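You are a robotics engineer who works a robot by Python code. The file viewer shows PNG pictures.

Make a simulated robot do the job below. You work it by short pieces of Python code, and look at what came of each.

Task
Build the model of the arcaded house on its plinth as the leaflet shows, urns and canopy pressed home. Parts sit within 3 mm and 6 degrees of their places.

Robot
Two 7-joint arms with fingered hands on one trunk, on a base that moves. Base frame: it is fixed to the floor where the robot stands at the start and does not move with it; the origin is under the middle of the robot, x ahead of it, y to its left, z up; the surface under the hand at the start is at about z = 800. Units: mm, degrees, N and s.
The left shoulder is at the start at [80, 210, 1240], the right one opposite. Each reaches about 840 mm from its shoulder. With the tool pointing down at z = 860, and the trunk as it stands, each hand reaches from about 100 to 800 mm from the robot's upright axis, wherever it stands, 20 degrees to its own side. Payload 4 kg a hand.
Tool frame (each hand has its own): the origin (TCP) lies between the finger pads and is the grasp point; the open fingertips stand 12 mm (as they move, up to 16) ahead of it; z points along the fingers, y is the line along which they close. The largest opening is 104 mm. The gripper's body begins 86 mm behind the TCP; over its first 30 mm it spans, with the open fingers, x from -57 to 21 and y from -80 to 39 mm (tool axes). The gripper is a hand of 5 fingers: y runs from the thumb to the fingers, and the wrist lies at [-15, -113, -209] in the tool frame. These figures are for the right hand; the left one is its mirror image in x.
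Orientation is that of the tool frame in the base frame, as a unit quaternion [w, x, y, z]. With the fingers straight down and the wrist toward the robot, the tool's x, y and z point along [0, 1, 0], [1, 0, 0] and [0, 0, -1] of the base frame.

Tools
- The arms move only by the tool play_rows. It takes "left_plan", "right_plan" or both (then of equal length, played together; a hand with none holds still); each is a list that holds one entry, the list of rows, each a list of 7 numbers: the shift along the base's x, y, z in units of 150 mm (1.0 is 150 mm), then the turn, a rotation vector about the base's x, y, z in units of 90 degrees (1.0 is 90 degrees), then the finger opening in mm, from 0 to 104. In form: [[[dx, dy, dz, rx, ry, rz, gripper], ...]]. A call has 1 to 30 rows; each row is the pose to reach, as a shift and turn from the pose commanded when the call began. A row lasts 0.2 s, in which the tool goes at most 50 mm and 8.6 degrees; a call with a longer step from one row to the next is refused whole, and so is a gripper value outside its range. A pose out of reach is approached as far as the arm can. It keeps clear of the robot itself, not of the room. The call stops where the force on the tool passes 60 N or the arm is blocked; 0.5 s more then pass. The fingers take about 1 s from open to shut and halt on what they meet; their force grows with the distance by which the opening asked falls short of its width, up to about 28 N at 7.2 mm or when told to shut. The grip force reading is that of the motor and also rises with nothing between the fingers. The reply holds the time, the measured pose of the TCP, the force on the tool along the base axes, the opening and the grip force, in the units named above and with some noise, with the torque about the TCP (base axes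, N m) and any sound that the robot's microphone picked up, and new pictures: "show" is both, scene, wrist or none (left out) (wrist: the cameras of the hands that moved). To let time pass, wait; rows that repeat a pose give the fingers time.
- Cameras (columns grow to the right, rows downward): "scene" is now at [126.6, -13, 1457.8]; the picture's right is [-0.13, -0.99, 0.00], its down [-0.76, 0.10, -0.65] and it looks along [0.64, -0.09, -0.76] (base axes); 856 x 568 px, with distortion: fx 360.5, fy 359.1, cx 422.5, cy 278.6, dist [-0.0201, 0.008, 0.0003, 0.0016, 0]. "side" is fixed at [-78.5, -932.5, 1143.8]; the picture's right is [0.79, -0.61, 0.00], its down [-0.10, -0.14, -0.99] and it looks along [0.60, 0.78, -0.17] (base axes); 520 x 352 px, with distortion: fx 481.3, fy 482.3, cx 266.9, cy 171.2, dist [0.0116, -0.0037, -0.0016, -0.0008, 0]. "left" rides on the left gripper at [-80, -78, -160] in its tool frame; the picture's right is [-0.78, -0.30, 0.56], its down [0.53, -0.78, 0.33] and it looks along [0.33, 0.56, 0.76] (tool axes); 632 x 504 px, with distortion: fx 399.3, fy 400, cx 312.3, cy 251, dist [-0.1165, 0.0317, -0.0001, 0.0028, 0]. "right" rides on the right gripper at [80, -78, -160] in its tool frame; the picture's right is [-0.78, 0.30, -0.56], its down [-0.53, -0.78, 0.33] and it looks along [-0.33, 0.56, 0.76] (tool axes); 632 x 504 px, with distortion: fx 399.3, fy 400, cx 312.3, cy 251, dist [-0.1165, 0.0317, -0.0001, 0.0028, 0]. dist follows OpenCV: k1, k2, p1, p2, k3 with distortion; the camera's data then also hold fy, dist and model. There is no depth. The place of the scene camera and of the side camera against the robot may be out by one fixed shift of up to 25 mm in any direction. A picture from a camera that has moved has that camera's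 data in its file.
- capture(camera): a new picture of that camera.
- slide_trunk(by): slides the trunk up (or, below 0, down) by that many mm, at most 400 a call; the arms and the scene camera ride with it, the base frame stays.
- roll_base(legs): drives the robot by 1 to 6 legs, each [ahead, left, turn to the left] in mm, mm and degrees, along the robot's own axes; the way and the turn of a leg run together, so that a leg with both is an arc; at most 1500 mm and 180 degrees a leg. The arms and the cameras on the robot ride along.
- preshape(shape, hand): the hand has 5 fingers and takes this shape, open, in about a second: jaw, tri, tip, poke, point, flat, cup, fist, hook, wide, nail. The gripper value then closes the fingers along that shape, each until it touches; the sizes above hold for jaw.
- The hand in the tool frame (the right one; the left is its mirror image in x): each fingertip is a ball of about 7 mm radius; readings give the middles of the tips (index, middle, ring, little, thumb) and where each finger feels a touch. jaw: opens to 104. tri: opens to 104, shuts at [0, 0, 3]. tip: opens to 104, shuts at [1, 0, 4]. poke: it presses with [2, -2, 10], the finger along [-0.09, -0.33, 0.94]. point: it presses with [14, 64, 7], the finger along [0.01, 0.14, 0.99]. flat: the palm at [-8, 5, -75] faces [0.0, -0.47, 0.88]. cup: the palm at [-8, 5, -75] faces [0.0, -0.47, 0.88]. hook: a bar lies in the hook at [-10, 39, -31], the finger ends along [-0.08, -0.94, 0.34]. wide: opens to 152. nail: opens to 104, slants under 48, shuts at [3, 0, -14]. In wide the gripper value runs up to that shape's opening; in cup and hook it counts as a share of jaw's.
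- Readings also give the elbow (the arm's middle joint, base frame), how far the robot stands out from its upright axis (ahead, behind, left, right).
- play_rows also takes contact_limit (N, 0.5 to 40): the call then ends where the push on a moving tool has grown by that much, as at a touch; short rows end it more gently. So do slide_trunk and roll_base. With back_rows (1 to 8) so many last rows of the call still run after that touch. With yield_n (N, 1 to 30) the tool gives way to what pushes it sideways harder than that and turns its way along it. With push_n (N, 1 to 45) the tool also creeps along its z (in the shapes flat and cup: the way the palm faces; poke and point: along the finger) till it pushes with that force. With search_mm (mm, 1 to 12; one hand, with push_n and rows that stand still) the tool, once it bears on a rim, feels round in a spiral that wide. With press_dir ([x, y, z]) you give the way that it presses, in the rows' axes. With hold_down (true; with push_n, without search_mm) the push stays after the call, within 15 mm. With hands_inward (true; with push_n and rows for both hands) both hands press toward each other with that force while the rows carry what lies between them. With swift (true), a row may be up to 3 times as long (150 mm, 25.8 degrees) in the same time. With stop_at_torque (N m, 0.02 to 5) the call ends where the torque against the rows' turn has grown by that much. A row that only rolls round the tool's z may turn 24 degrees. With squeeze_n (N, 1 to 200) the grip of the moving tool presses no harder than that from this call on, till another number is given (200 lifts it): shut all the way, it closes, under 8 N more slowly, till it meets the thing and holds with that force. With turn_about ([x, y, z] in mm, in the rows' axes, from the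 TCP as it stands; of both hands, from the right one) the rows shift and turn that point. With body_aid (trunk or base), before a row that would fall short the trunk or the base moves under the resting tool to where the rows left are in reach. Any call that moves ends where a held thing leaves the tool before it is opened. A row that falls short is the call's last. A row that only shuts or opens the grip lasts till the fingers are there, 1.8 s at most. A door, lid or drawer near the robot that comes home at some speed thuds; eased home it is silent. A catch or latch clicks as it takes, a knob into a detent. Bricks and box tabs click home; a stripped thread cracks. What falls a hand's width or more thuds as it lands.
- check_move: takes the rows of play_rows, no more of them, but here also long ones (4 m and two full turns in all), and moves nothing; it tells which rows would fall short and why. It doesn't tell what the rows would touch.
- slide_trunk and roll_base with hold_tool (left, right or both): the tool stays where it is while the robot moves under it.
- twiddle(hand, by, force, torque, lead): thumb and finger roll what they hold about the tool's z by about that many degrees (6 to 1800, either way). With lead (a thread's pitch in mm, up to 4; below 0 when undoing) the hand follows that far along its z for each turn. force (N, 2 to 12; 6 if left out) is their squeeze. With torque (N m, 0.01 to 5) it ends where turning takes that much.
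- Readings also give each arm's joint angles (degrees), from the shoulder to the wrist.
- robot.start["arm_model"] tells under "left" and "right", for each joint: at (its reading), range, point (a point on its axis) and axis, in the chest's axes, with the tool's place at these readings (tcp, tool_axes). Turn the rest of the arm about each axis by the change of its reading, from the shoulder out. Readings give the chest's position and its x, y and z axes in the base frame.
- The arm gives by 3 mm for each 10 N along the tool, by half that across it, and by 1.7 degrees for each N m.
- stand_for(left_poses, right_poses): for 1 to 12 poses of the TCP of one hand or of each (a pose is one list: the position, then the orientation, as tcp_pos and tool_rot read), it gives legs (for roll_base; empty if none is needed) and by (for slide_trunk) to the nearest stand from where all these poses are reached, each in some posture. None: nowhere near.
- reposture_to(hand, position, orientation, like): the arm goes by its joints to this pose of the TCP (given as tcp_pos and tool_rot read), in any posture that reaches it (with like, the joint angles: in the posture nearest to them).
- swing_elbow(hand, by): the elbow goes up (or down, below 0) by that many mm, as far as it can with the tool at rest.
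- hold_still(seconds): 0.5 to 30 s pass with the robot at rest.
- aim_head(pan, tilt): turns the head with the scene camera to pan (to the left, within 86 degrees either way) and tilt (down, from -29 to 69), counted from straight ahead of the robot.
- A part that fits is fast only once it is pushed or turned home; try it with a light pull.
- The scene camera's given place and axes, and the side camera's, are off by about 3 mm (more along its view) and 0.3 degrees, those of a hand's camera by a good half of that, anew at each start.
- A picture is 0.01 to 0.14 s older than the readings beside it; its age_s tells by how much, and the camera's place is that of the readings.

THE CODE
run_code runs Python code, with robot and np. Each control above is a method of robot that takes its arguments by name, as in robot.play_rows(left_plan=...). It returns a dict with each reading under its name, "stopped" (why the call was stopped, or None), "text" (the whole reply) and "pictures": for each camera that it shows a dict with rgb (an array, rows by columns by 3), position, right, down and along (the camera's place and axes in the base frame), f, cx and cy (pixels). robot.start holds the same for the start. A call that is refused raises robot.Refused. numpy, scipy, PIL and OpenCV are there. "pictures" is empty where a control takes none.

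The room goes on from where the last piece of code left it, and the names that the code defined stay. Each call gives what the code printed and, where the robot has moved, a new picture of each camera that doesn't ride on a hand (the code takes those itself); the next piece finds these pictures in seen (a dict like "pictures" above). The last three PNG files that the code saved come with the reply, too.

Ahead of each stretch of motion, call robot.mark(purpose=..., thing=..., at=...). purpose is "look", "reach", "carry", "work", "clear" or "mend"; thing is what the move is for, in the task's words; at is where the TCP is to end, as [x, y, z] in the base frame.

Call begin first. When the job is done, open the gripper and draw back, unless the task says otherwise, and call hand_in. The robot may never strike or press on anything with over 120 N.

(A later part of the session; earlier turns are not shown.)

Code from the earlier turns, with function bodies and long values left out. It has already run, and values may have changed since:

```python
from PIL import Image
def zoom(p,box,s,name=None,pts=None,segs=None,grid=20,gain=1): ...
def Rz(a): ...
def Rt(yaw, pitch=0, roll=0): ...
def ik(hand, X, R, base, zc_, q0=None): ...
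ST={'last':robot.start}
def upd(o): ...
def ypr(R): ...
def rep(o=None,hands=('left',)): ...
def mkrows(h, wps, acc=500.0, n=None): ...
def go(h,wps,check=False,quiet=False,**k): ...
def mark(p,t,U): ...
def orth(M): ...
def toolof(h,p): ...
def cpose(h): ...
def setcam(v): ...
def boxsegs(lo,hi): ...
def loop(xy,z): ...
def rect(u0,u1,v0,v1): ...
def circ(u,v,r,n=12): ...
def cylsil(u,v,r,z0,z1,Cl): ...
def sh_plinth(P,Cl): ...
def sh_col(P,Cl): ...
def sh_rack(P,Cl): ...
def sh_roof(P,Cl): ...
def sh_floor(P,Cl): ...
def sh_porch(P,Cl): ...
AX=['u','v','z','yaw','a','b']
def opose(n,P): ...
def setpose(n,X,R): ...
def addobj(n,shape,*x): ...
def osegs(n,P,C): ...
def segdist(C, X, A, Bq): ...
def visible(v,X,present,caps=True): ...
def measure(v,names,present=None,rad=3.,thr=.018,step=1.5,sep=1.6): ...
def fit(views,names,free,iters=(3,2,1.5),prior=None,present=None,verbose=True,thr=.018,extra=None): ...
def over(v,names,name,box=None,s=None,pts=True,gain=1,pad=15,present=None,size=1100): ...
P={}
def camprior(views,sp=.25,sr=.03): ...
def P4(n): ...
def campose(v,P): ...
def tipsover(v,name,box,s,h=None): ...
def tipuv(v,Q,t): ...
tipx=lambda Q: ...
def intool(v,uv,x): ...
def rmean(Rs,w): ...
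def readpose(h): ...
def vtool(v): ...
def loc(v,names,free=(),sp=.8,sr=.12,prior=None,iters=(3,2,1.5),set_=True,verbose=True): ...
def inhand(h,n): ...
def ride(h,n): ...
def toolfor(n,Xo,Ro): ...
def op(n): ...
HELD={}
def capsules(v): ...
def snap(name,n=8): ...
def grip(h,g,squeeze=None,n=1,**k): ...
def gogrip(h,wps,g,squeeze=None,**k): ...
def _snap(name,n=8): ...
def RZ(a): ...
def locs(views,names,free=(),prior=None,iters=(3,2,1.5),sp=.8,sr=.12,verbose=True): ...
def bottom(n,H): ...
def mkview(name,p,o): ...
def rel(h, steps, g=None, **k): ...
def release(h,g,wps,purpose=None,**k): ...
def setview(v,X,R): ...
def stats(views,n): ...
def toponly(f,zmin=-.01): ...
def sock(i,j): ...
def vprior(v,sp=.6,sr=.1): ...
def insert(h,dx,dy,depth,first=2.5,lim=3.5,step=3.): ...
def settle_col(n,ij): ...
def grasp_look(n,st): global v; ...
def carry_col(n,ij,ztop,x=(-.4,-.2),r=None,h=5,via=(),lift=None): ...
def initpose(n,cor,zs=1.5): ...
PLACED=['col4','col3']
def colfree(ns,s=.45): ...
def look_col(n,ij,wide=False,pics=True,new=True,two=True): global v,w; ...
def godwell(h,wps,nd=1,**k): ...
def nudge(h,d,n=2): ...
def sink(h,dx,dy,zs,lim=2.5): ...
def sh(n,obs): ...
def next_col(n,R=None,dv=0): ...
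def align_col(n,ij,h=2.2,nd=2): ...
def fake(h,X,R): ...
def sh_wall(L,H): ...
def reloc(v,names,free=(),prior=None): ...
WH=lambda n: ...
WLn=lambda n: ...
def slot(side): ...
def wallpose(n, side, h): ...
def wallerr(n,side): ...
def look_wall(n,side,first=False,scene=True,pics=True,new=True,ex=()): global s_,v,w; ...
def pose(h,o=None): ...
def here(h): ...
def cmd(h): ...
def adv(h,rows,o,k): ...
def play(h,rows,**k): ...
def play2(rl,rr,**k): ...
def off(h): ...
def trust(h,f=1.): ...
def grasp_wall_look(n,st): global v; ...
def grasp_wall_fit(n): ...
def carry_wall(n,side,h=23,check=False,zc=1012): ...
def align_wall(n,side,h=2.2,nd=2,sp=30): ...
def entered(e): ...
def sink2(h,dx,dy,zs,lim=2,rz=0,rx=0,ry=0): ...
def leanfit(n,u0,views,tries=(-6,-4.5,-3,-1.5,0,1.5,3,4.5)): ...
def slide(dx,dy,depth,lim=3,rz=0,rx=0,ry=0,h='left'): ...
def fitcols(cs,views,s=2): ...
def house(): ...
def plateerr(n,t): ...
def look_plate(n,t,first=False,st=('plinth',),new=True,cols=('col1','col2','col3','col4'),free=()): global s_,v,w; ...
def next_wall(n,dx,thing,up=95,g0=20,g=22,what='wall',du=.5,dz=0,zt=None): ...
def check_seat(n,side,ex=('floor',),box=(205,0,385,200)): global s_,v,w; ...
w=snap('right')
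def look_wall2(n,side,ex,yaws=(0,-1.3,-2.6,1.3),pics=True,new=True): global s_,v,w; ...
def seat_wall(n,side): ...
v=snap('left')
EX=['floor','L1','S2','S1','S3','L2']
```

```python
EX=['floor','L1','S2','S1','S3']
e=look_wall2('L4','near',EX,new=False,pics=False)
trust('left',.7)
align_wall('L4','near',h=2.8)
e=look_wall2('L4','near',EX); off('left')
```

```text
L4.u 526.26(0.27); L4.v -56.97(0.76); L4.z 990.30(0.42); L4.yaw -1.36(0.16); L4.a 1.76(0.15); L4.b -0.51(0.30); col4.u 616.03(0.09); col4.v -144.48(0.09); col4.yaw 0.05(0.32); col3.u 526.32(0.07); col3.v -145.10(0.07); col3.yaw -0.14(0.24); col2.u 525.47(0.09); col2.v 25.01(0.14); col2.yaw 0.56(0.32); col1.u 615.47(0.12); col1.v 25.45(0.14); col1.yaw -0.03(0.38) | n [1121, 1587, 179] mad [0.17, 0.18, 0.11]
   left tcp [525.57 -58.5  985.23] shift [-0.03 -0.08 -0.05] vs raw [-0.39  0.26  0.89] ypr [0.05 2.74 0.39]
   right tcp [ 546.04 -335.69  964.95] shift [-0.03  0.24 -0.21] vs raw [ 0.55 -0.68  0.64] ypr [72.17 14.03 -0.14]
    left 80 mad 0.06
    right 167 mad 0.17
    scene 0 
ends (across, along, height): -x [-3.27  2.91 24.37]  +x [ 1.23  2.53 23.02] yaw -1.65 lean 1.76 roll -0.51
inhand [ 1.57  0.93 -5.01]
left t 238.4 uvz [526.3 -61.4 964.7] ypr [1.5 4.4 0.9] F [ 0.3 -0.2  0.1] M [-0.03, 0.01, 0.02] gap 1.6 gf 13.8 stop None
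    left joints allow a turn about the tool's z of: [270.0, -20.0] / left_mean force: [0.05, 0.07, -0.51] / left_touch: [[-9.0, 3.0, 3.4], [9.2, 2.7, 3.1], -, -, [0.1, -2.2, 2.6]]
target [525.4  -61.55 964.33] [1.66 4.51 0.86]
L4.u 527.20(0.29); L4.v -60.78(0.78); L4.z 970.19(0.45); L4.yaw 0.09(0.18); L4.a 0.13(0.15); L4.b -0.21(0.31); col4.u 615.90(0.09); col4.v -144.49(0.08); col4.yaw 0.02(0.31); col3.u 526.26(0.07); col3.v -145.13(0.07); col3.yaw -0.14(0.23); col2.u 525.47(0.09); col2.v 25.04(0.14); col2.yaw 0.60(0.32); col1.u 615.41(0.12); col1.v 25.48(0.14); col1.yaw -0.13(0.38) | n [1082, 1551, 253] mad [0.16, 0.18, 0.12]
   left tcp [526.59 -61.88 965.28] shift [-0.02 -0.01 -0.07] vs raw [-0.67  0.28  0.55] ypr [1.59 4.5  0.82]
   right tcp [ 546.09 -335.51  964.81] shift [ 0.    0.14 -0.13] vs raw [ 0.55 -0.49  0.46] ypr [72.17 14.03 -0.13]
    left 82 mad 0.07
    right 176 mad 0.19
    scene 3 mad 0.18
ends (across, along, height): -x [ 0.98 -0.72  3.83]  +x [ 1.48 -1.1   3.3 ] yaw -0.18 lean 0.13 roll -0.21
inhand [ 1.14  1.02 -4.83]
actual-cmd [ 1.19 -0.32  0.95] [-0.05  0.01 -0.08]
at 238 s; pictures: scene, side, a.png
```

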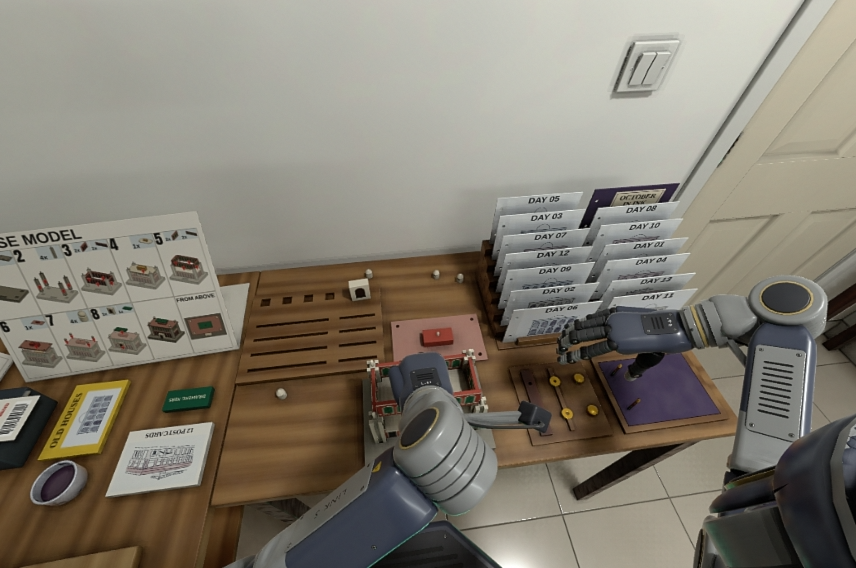

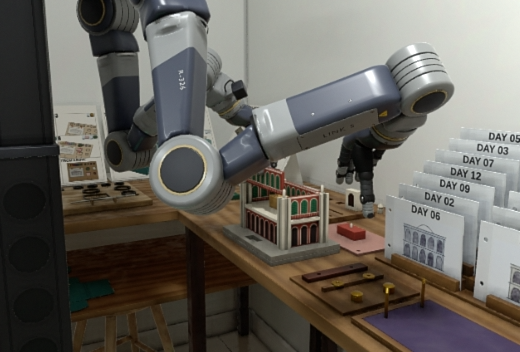

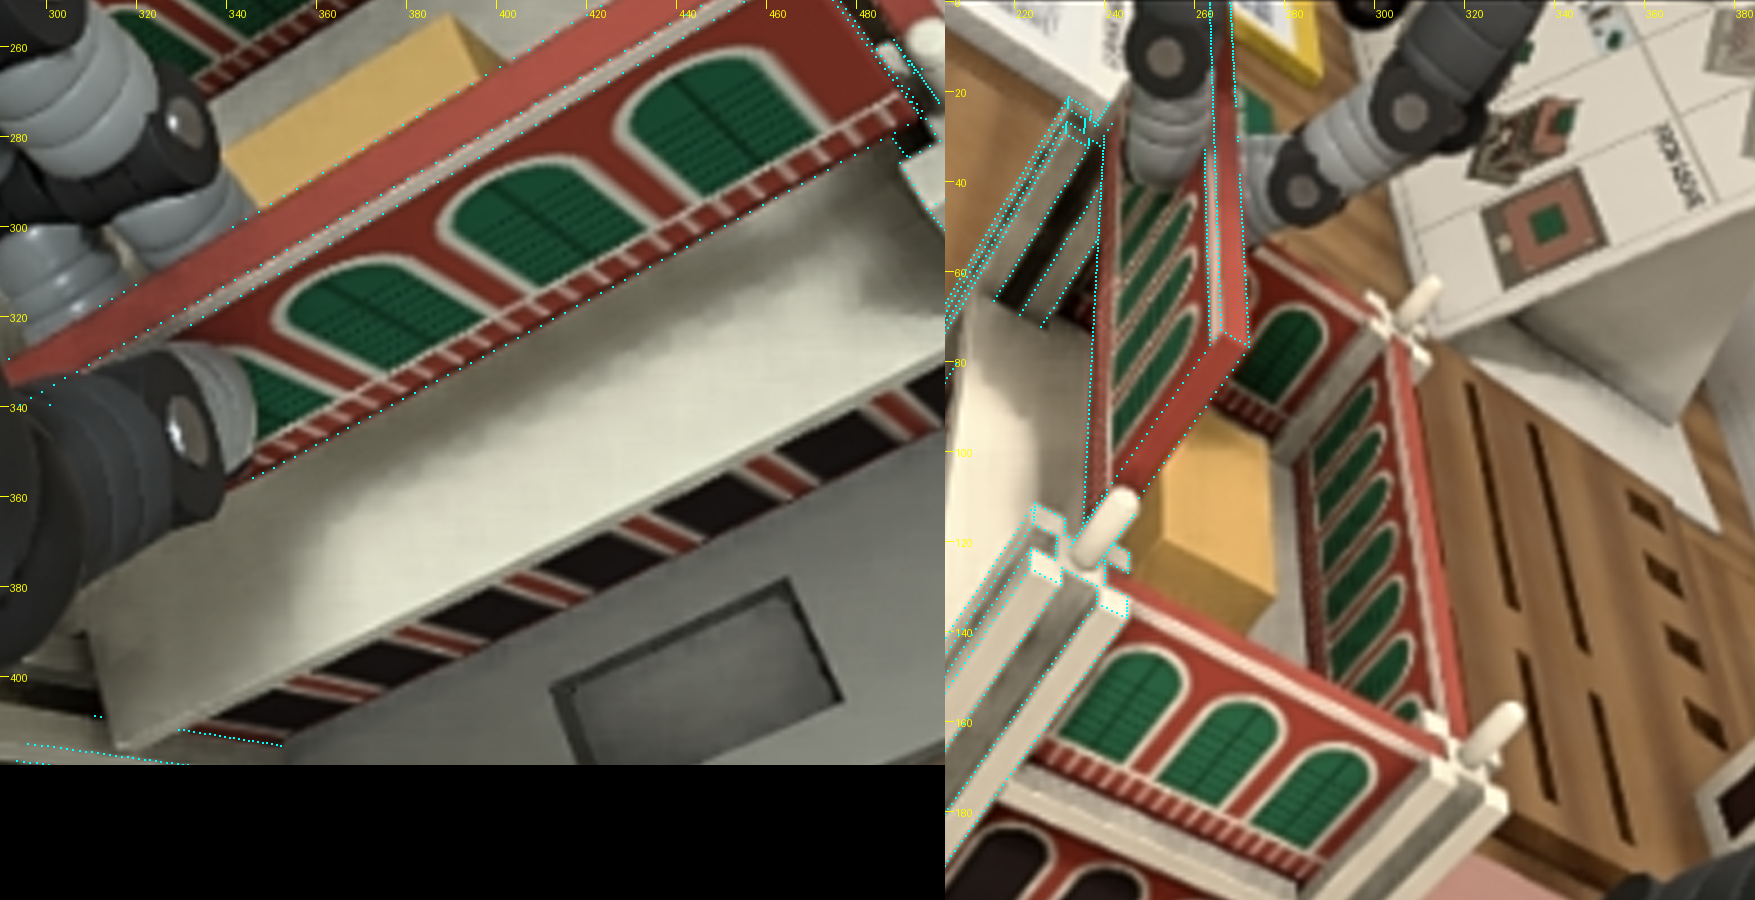

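```python
o=sink2('left',-1.45,.8,[.4,1.2,2.2,3.3,4.6,6,7.6,9.5],lim=2,rz=.15,rx=.2)
e=look_wall2('L4','near',EX); off('left'); print(entered(e))
```

```text
left t 240.3 uvz [526.4 -62.2 955.2] ypr [1.5 4.4 0.9] F [ 0.7  0.5 -1.3] M [-0.01, -0.0, 0.04] gap 0.7 gf 14.4 stop None
    left joints allow a turn about the tool's z of: [270.0, -160.0] / left_touch: [[-7.9, 1.9, 3.8], [8.8, 2.9, 3.9], -, -, [-0.1, -2.6, 3.3]]
L4.u 525.38(0.31); L4.v -60.91(0.16); L4.z 962.00(0.48); L4.yaw -0.53(0.20); L4.a -0.15(0.17); L4.b -1.02(0.34); col4.u 615.82(0.09); col4.v -144.53(0.08); col4.yaw -0.01(0.30); col3.u 526.21(0.07); col3.v -145.16(0.07); col3.yaw -0.14(0.24); col2.u 525.47(0.09); col2.v 25.05(0.14); col2.yaw 0.61(0.33); col1.u 615.36(0.12); col1.v 25.50(0.14); col1.yaw -0.23(0.38) | n [1092, 1512, 277] mad [0.17, 0.17, 0.12]
   left tcp [525.74 -62.59 956.06] shift [-0.03 -0.03 -0.06] vs raw [-0.42  0.16  0.73] ypr [1.55 4.52 0.84]
   right tcp [ 546.08 -335.4   964.75] shift [ 0.03  0.09 -0.07] vs raw [ 0.6  -0.47  0.35] ypr [72.16 14.02 -0.11]
    left 100 mad 0.16
    right 166 mad 0.16
    scene 3 mad 0.10
ends (across, along, height): -x [-1.44 -1.43 -3.24]  +x [ 0.71 -1.89 -6.  ] yaw -0.78 lean -0.15 roll -1.02
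inhand [ 1.78  0.15 -5.92]
actual-cmd [ 1.79 -1.83  1.23] [-0.22 -0.   -0.27]
False
at 240 s; pictures: scene, side, a.png
```

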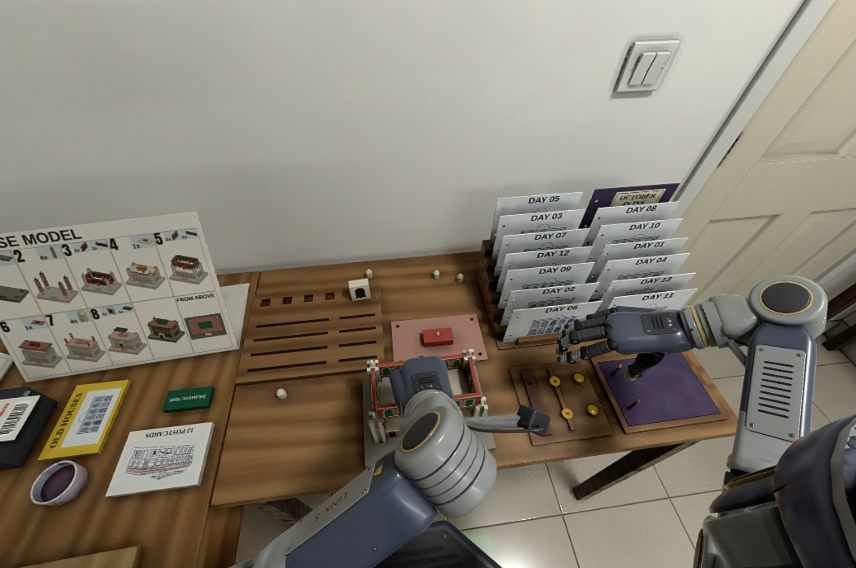

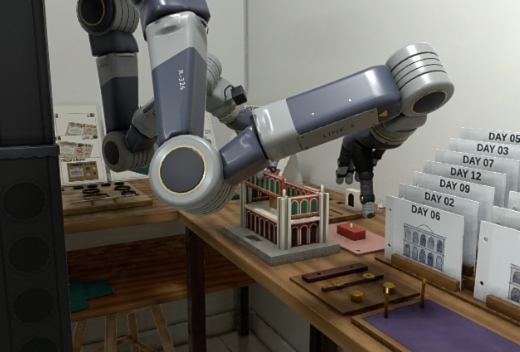

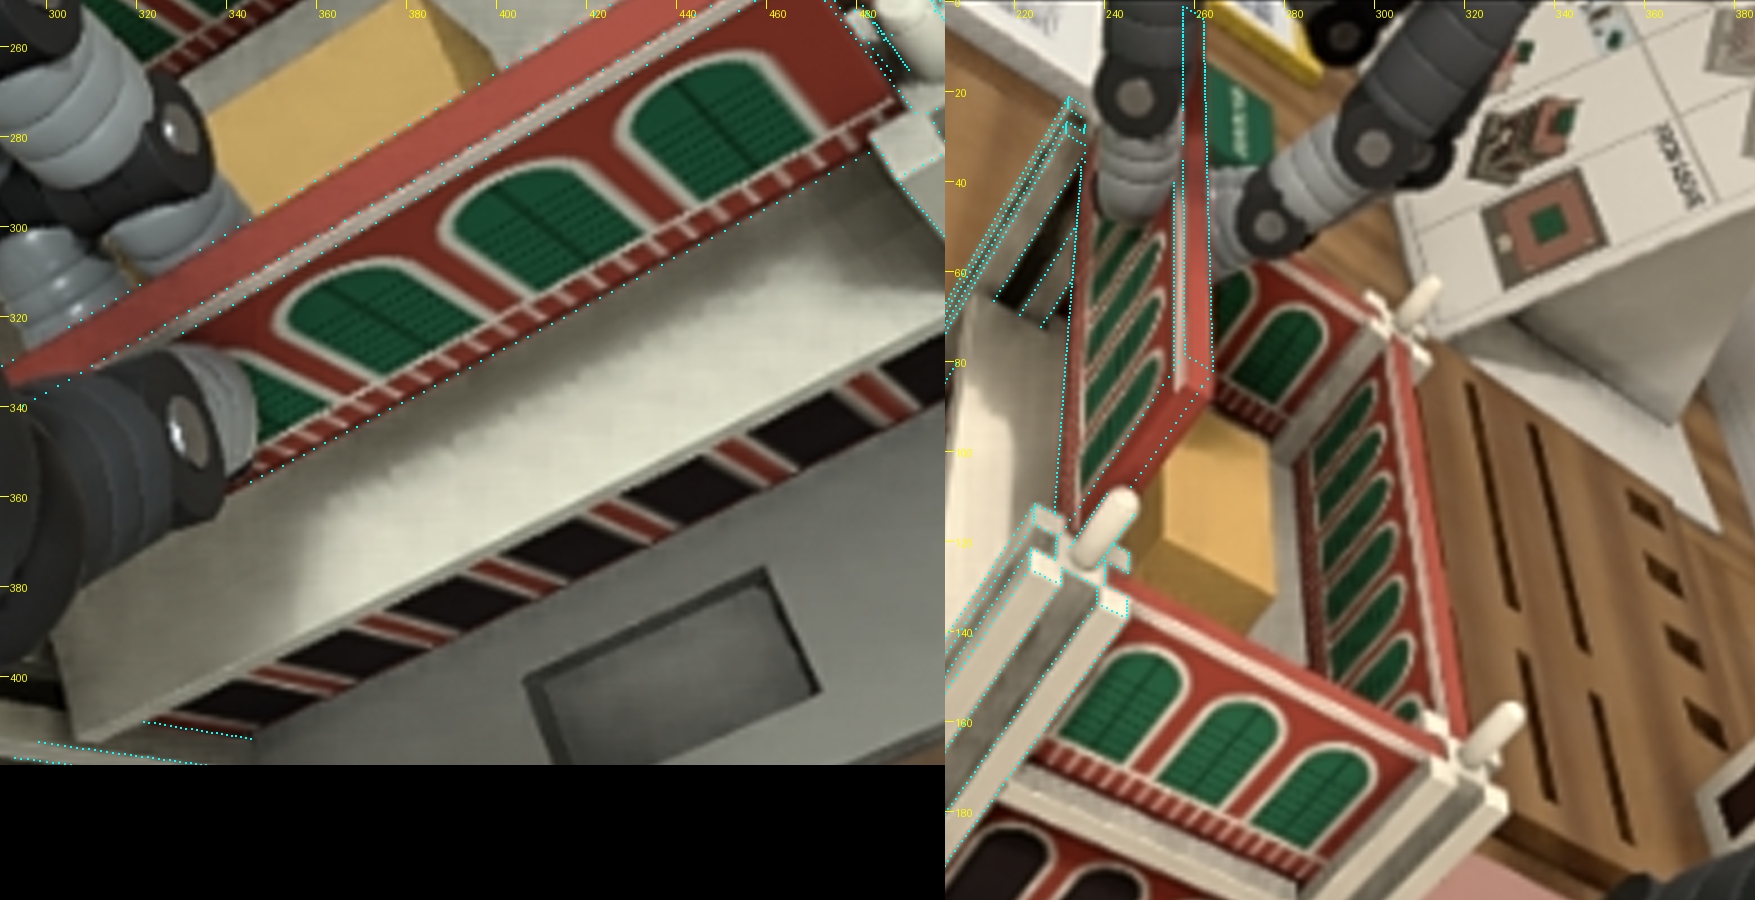

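```python
ride('left','L4'); P['L4.z']=960.8; P['L4.b']=0.3; P['L4.yaw']=-.2; P['L4.v']=-61.2; P['L4.u']=526.2
ph={'L4.'+k:(None,s) for k,s in zip(AX,(1,1,1,1,1,1))}
fit([v,w],['L4'],['L4'],iters=(3,2.5,2,1.5,1.2),prior=ph); stats([v,w],'L4'); e=wallerr('L4','near'); HELD['L4']=inhand('left','L4')
I1=over(v,['L4','col3'],None,box=(430,215,530,315),s=8); I2=over(w,['L4','col3','col2'],None,box=(210,0,285,140),s=7)
I3=zoom(w,(210,0,285,140),7)
I=Image.new('RGB',(I1.width+I2.width*2,max(I1.height,I2.height))); I.paste(I1,(0,0)); I.paste(I2,(I1.width,0)); I.paste(I3,(I1.width+I2.width,0)); I.save('a.png')
```

```text
n 250 mad 0.13 L4.u 526.18(0.34); L4.v -61.63(0.83); L4.z 960.65(0.55); L4.yaw 0.56(0.23); L4.a 0.19(0.16); L4.b 0.82(0.40)
    left 82 mad 0.08
    right 168 mad 0.19
ends (across, along, height): -x [ 0.6  -0.71 -7.13]  +x [-0.25 -1.15 -4.82] yaw 0.31 lean 0.19 roll 0.82
at 240 s; pictures: a.png
```

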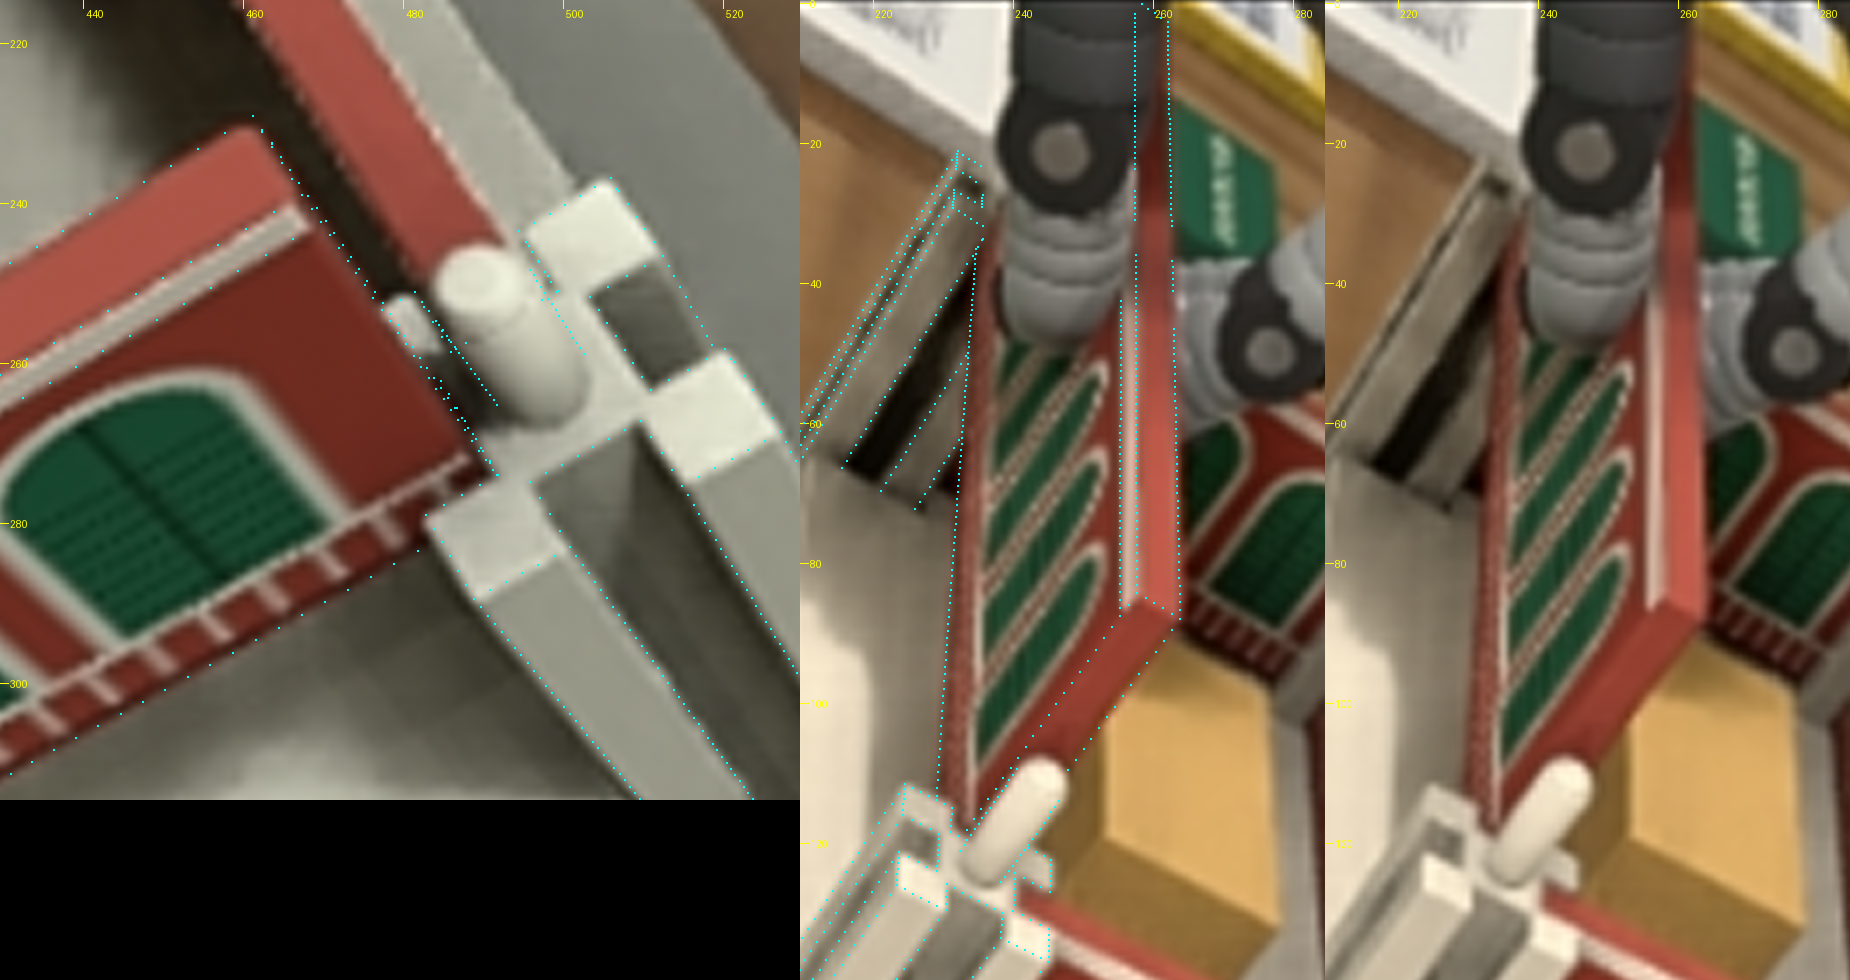

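```python
o=slide(-.2,1.2,39.0,lim=2.5,rx=-.5,rz=-.2)
e=check_seat('L4','near',box=(175,0,335,200))
```

```text
left t 242.7 uvz [525.4 -61.9 915.5] ypr [1.5 4.4 0.9] F [-0.3  0.2 -0.8] M [0.03, 0.01, 0.02] gap 0.7 gf 13.8 stop None
    left joints allow a turn about the tool's z of: [270.0, -40.0] / left_touch: [[-7.4, 2.6, 3.2], [8.5, 2.6, 3.8], -, -, [0.8, -3.1, 2.9]]
n 190 mad 0.13 L4.u 525.31(0.27); L4.v -59.95(0.59); L4.z 922.12(0.47); L4.yaw 0.60(0.20); L4.a 0.17(0.16); L4.b 1.06(0.34)
ends (across, along, height): -x [ -0.2    1.17 -45.99]  +x [ -1.15   0.72 -43.02] yaw 0.35 lean 0.17 roll 1.06
at 243 s; pictures: scene, side, b.png
```

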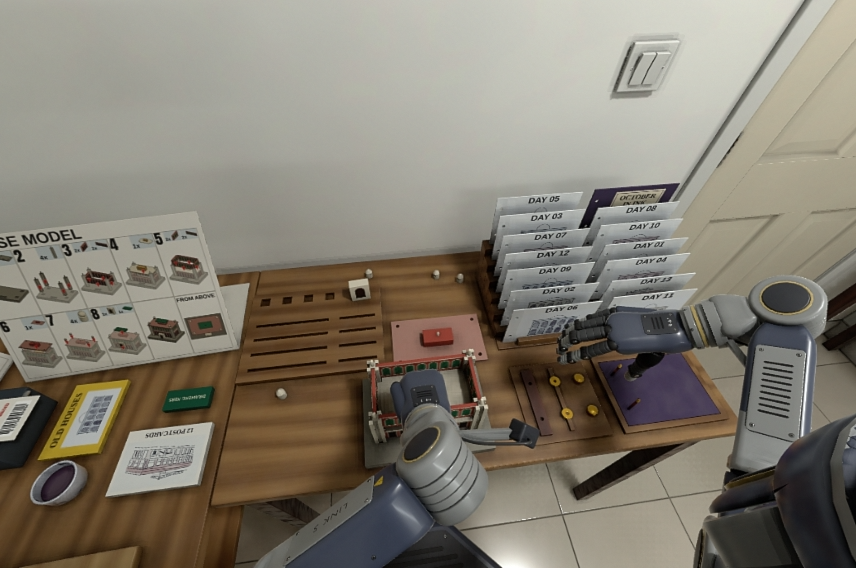

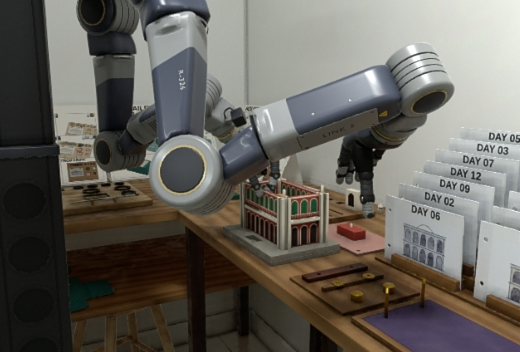

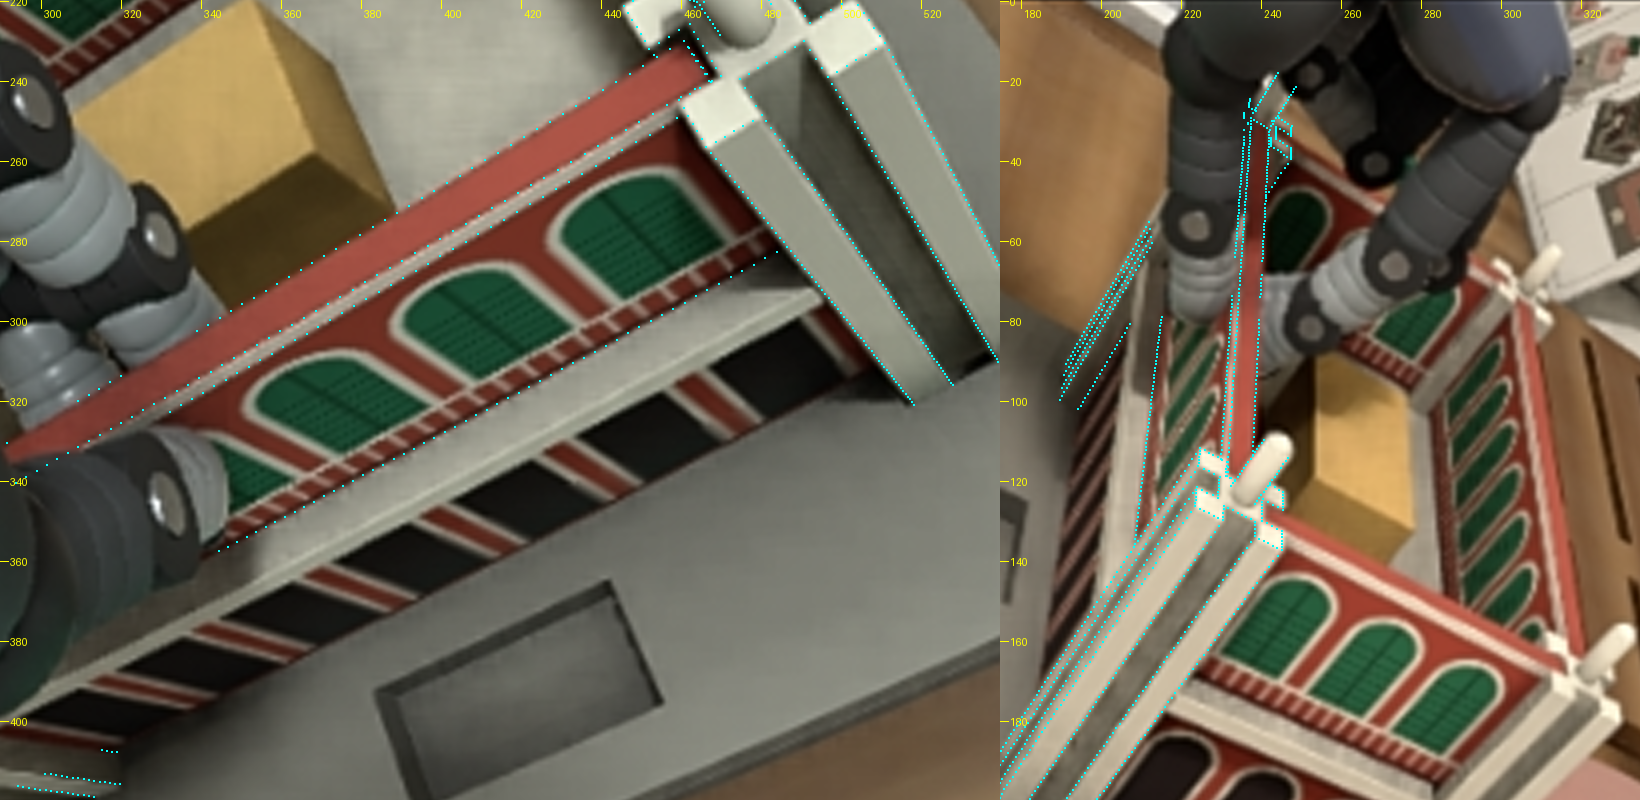

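```python
seat_wall('L4','near')
X0,R0=cmd('left'); c=op('roof'); G=np.array([c[0]+.8,c[1],c[2]+15.5]); Rg=Rt(c[3]); print(c)
mark('clear','wall',X0+[0,0,60]); play('left',[[0,0,-.8/150,0,0,0,20]])
mark('reach','roof',G)
rows=mkrows('left',[([X0[0],X0[1],945],R0,20,100,3),([X0[0],X0[1],980],R0,26,150,25),([G[0]+6,G[1],975],Rg,50,200,40),(G+[2,0,40],Rg,50,150,10),(G+[0,0,20],Rg,50,90,2),(G,Rg,50,40)]); last=rows[-1].copy(); last[6]=0
print(len(rows)); o=play('left',np.vstack([rows,last]),squeeze_n=22); rep(o); print(o['left_fingertips'],ST['dev'])
v=snap('left'); w=snap('right'); s_=snap('scene',10); reloc(v,['plinth','rack','col4','porch','L2','L3']); off('left')
locs([w,s_],['plinth','floor','S2','L1']+PLACED,verbose=False)
c0=op('roof')
fit([v,w,s_],['roof'],['roof'],iters=(4,3,2,1.5),prior={'roof.z':(c0[2],.15),'roof.a':(0,.1),'roof.b':(0,.1)}); stats([v,w,s_],'roof')
HELD['roof']=inhand('left','roof'); print(HELD['roof'])
over(v,['roof','plinth','col4','L2'],'a.png',box=(0,0,632,504),s=2)
over(w,['L4','L2','S1','S3']+PLACED,'b.png',box=(175,0,355,240),s=4)
```

```text
[ 720.76 -108.47  805.14   -0.76    0.      0.  ]
17
left t 249.7 uvz [ 722.5 -110.6  822.4] ypr [-0.7 -0.   0. ] F [ 1.5  0.7 -0.7] M [-0.0, 0.01, 0.02] gap 21.7 gf 22.3 stop None
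    left joints allow a turn about the tool's z of: [110.0, -50.0] / left_touch: [[-8.3, 14.3, 4.0], [9.3, 14.5, 4.6], -, -, [0.1, -18.1, 2.7]]
[[-8.0, 17.9, 4.1], [9.1, 18.2, 3.6], [23.5, -7.6, -60.3], [35.7, -6.3, -67.5], [0.0, -22.8, 2.8]] [ 1.15 -1.7   1.4 ]
 | n [12] mad [0.1]
   left tcp [ 721.96 -110.18  821.39] shift [0. 0. 0.] vs raw [-0.75 -0.02 -0.65] ypr [-0.74  0.01 -0.04]
actual-cmd [ 0.4  -1.72  0.75] [-0.04 -0.01  0.01]
n 448 mad 0.30 roof.u 720.14(0.05); roof.v -108.14(0.03); roof.z 805.07(0.09); roof.yaw -0.13(0.04); roof.a 0.08(0.08); roof.b 0.04(0.06)
    left 312 mad 0.30
    right 126 mad 0.30
    scene 10 mad 0.26
(array([ 2.03, -1.86, 16.32]), array([[ 0.01,  1.  , -0.  ],
       [ 1.  , -0.01,  0.  ],
       [ 0.  , -0.  , -1.  ]]))
at 250 s; pictures: scene, side, a.png, b.png
```

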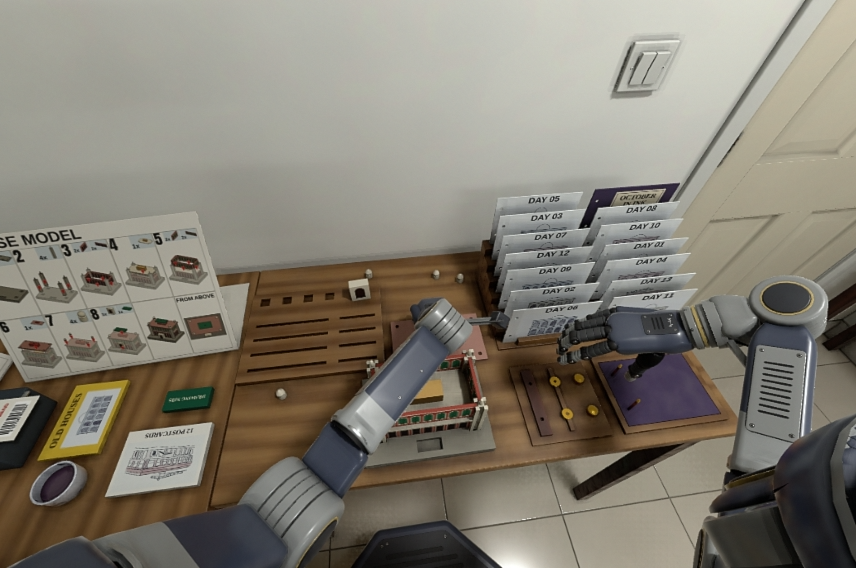

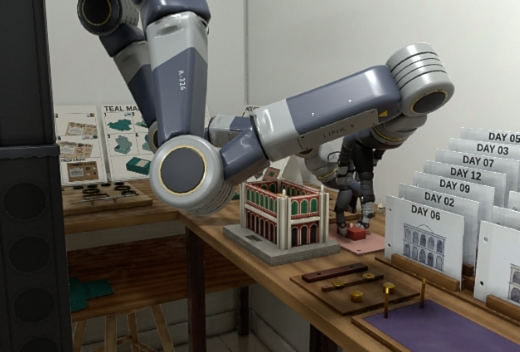

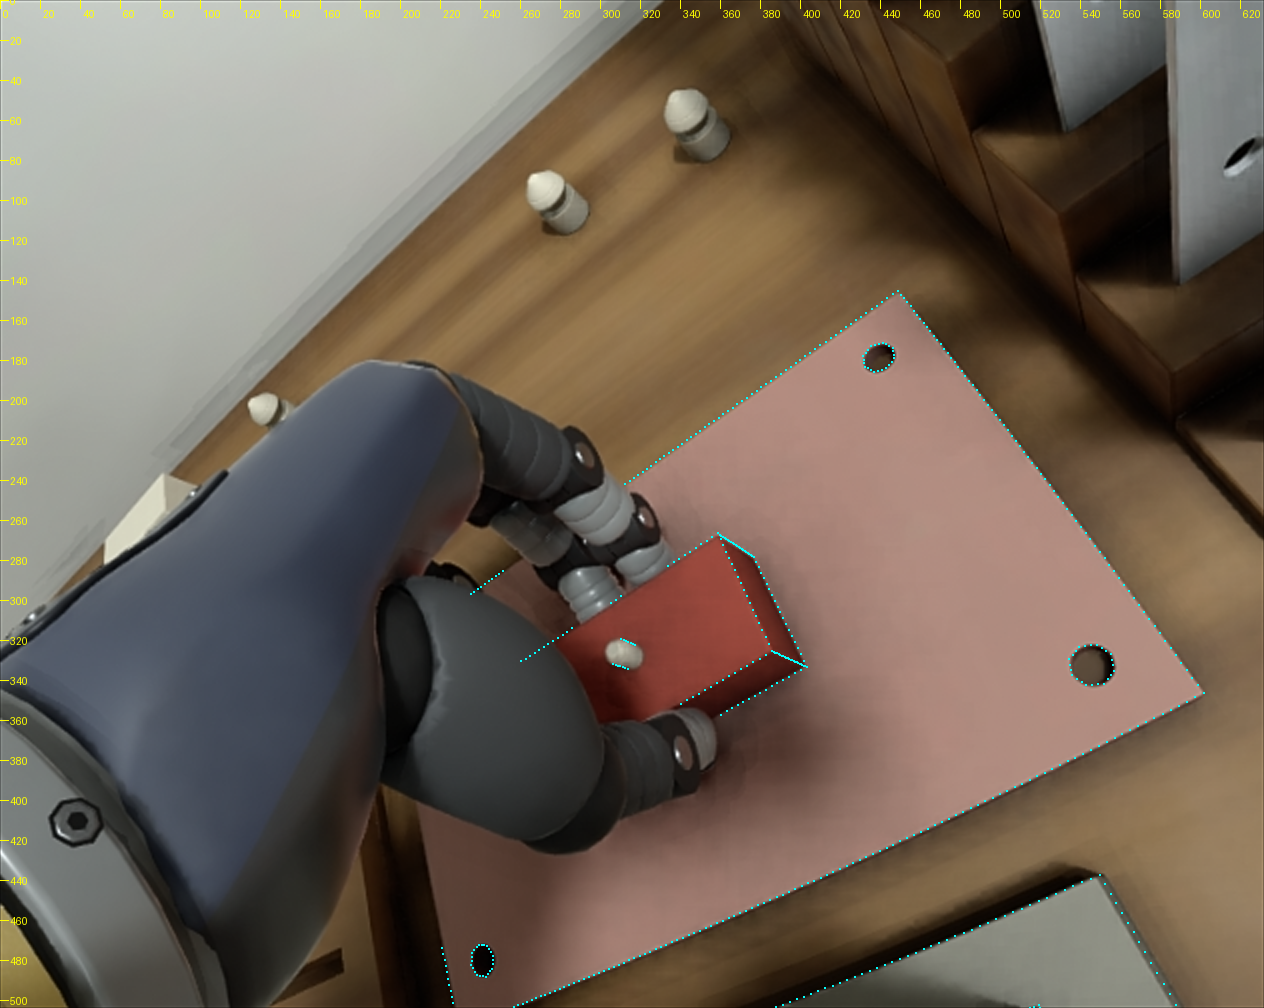

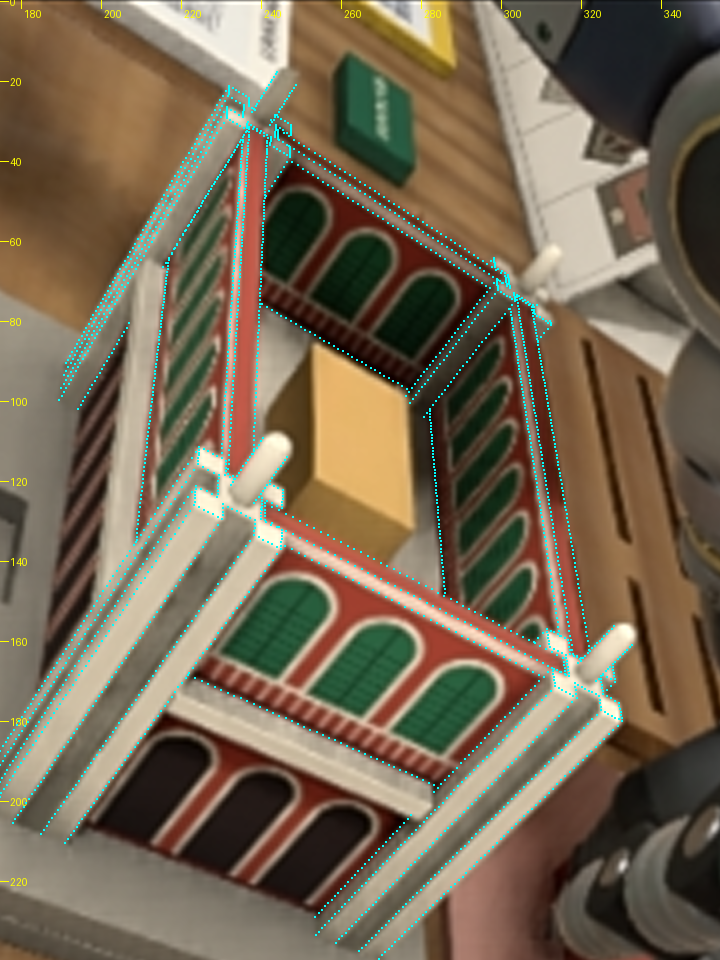

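```python
vR=v; wR=w
fitcols(['col1','col2','col3','col4'],[w,s_],s=.5)
hc,yw=house(); print(hc,yw)
t=P['rf_t']
X0,R0=cmd('left'); Xt,Rt_=toolfor('roof',hc+[0,0,t+17+5.5],Rz(yw)); print(Xt,ypr(Rt_))
mark('carry','roof',[Xt[0],Xt[1],Xt[2]-22.5])
wp=[(X0+[0,0,12],R0,0,40,4),([X0[0],X0[1],1000],R0,0,170,32),([Xt[0],Xt[1],Xt[2]+28],Rt_,0,170,14),(Xt,Rt_,0,40)]
o=godwell('left',wp,nd=2); ride('left','roof')
E,dy=look_plate('roof',t,first=True,st=('plinth','floor','S2','L1','S3','rack'),free=('rf_u','rf_v','rf_t')); off('left')
```

```text
n 63 mad 0.27 col1.u 615.44(0.25); col1.v 25.40(0.44); col1.z 921.39(0.10); col1.yaw 0.28(0.91); col1.a -0.03(0.23); col1.b -0.01(0.25)
n 65 mad 0.28 col2.u 525.31(0.19); col2.v 25.07(0.41); col2.z 921.40(0.10); col2.yaw -0.39(0.88); col2.a 0.01(0.18); col2.b 0.02(0.25)
n 397 mad 0.12 col3.u 526.21(0.08); col3.v -145.30(0.17); col3.z 921.41(0.09); col3.yaw -0.61(0.38); col3.a -0.02(0.08); col3.b -0.02(0.17)
n 220 mad 0.09 col4.u 615.65(0.21); col4.v -144.72(0.29); col4.z 921.38(0.10); col4.yaw -0.32(0.61); col4.a -0.19(0.16); col4.b -0.09(0.21)
[570.65 -59.89 921.4 ] 0.20832076315258846
[572.47 -61.91 965.75] [-0.41  0.09 -0.08]
left t 253.2 uvz [574.2 -64.8 966.9] ypr [-0.7 -0.   0. ] F [ 0.1  0.5 -0.8] M [0.02, -0.04, -0.01] gap 22.1 gf 22.3 stop None
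    left joints allow a turn about the tool's z of: [250.0, -160.0] / left_mean force: [0.29, 0.39, -1.09] / left_touch: [[-7.8, 13.6, 3.7], [8.9, 14.0, 3.4], -, -, [0.3, -18.3, 3.5]]
roof.u 572.84(0.13); roof.v -63.03(0.21); roof.z 949.54(0.16); roof.yaw -0.53(0.06); roof.a 0.15(0.10); roof.b -0.54(0.06); col1.u 615.44(0.70); col1.v 25.40(0.70); col1.a -0.03(0.40); col1.b -0.01(0.40); col2.u 525.21(0.24); col2.v 25.27(0.35); col2.a -0.03(0.27); col2.b 0.03(0.39); col3.u 526.16(0.14); col3.v -145.02(0.20); col3.a 0.00(0.10); col3.b -0.15(0.16); col4.u 615.59(0.28); col4.v -144.56(0.36); col4.a -0.26(0.23); col4.b -0.17(0.33); rf_u 59.05(0.08); rf_v 99.25(0.10); rf_t 5.52(0.30) | n [579, 1336, 133] mad [0.21, 0.13, 0.22]
   left tcp [574.32 -64.95 966.38] shift [-0.18  0.08  0.11] vs raw [-0.15 -0.39 -0.26] ypr [-0.68 -0.02 -0.13]
   right tcp [ 545.94 -335.15  964.69] shift [-0.19  0.02  0.08] vs raw [ 0.41 -0.12  0.3 ] ypr [72.07 13.96 -0.06]
    left 310 mad 0.20
    right 262 mad 0.14
    scene 0 
inhand [ 1.94 -1.49 16.83]
corner errs [[3.17, -3.9, 21.71], [3.41, -2.94, 21.95], [0.88, -2.64, 23.52], [1.45, -3.93, 23.31]] mean [ 2.23 -3.35 22.62] yaw -0.72 a 0.15 b -0.54
actual-cmd [ 1.85 -3.04  0.63] [-0.05  0.11 -0.27]
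at 253 s; pictures: scene, side, a.png
```

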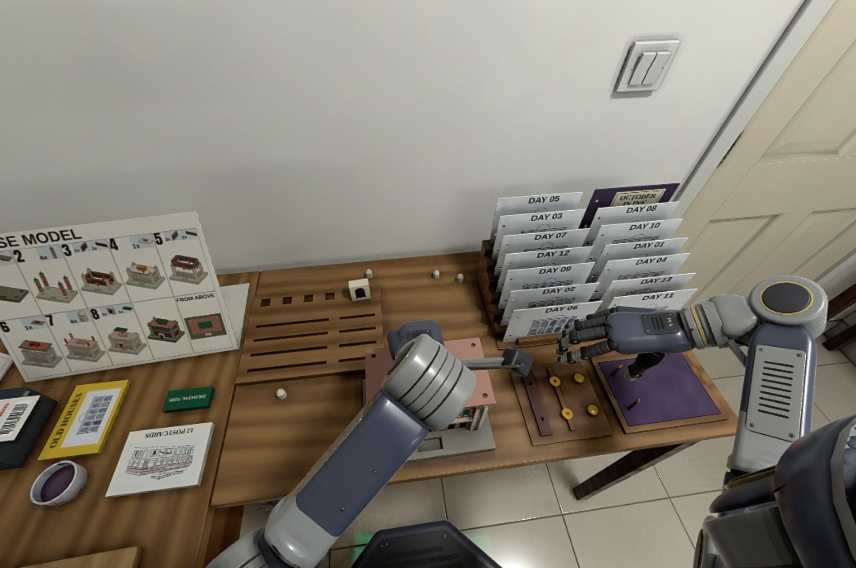

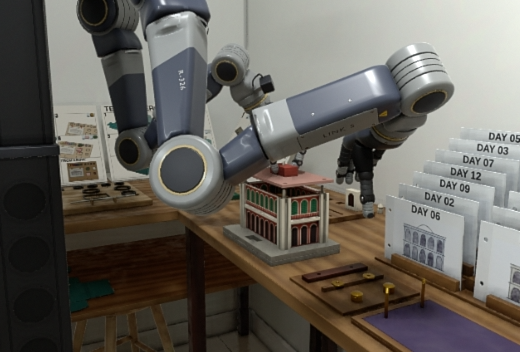

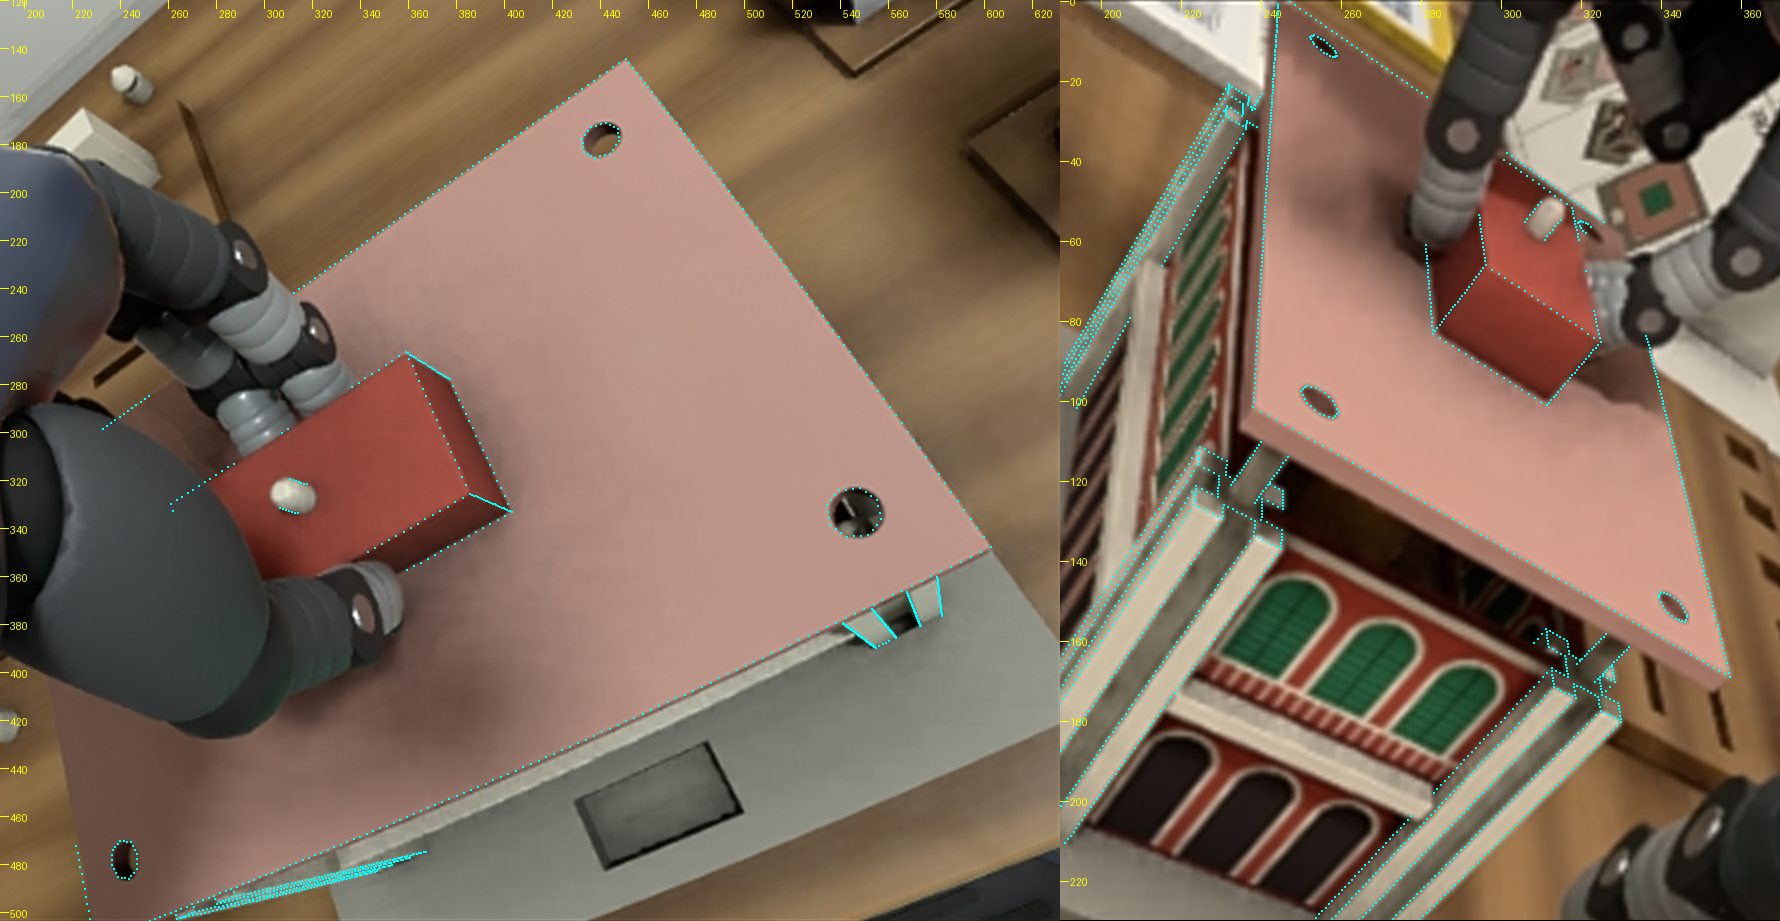

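```python
hc,yw=house(); trust('left',.85)
Xt,Rt_=toolfor('roof',hc+[0,0,t+17+2.3],Rz(yw)); print(Xt,ypr(Rt_))
o=godwell('left',[(Xt,Rt_,0,20)],nd=3); ride('left','roof')
STR=('plinth','floor','S2','L1','S3','rack')
E,dy=look_plate('roof',t,first=True,st=STR); off('left')
```

```text
[572.05 -61.79 963.04] [0.04 0.13 0.4 ]
left t 254.3 uvz [572.8 -61.  962.6] ypr [0.  0.  0.6] F [ 0.5  0.1 -0.8] M [-0.01, -0.03, 0.0] gap 21.7 gf 21.7 stop None
    left joints allow a turn about the tool's z of: [250.0, -160.0] / left_mean force: [0.17, 0.07, -0.98] / left_touch: [[-7.9, 14.5, 3.4], [8.9, 14.2, 4.2], -, -, [1.1, -17.7, 2.5]]
roof.u 570.52(0.12); roof.v -59.40(0.17); roof.z 946.37(0.14); roof.yaw -0.59(0.06); roof.a 0.33(0.09); roof.b 0.19(0.06); col1.u 615.44(0.70); col1.v 25.40(0.70); col1.a -0.03(0.40); col1.b -0.01(0.40); col2.u 525.21(0.28); col2.v 25.27(0.61); col2.a -0.03(0.29); col2.b 0.04(0.40); col3.u 526.11(0.15); col3.v -144.83(0.25); col3.a 0.05(0.11); col3.b -0.35(0.19); col4.u 615.61(0.28); col4.v -144.44(0.36); col4.a -0.27(0.23); col4.b -0.18(0.33) | n [599, 1311, 135] mad [0.22, 0.12, 0.22]
   left tcp [571.93 -61.82 963.32] shift [-0.12 -0.03 -0.04] vs raw [-0.69 -0.54 -0.03] ypr [ 0.02 -0.02  0.45]
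   right tcp [ 545.72 -335.15  964.78] shift [-0.2   0.    0.07] vs raw [ 0.13 -0.14  0.49] ypr [72.02 13.94 -0.06]
    left 302 mad 0.26
    right 268 mad 0.13
    scene 0 
inhand [ 2.29 -1.41 16.97]
corner errs [[0.91, -0.24, 19.48], [1.15, 0.81, 19.99], [-1.49, 0.92, 19.42], [-1.0, -0.39, 18.93]] mean [-0.1   0.27 19.45] yaw -0.76 a 0.33 b 0.19
actual-cmd [-0.12 -0.04  0.28] [ 0.04  0.15 -0.01]
at 254 s; pictures: scene, side, a.png
```

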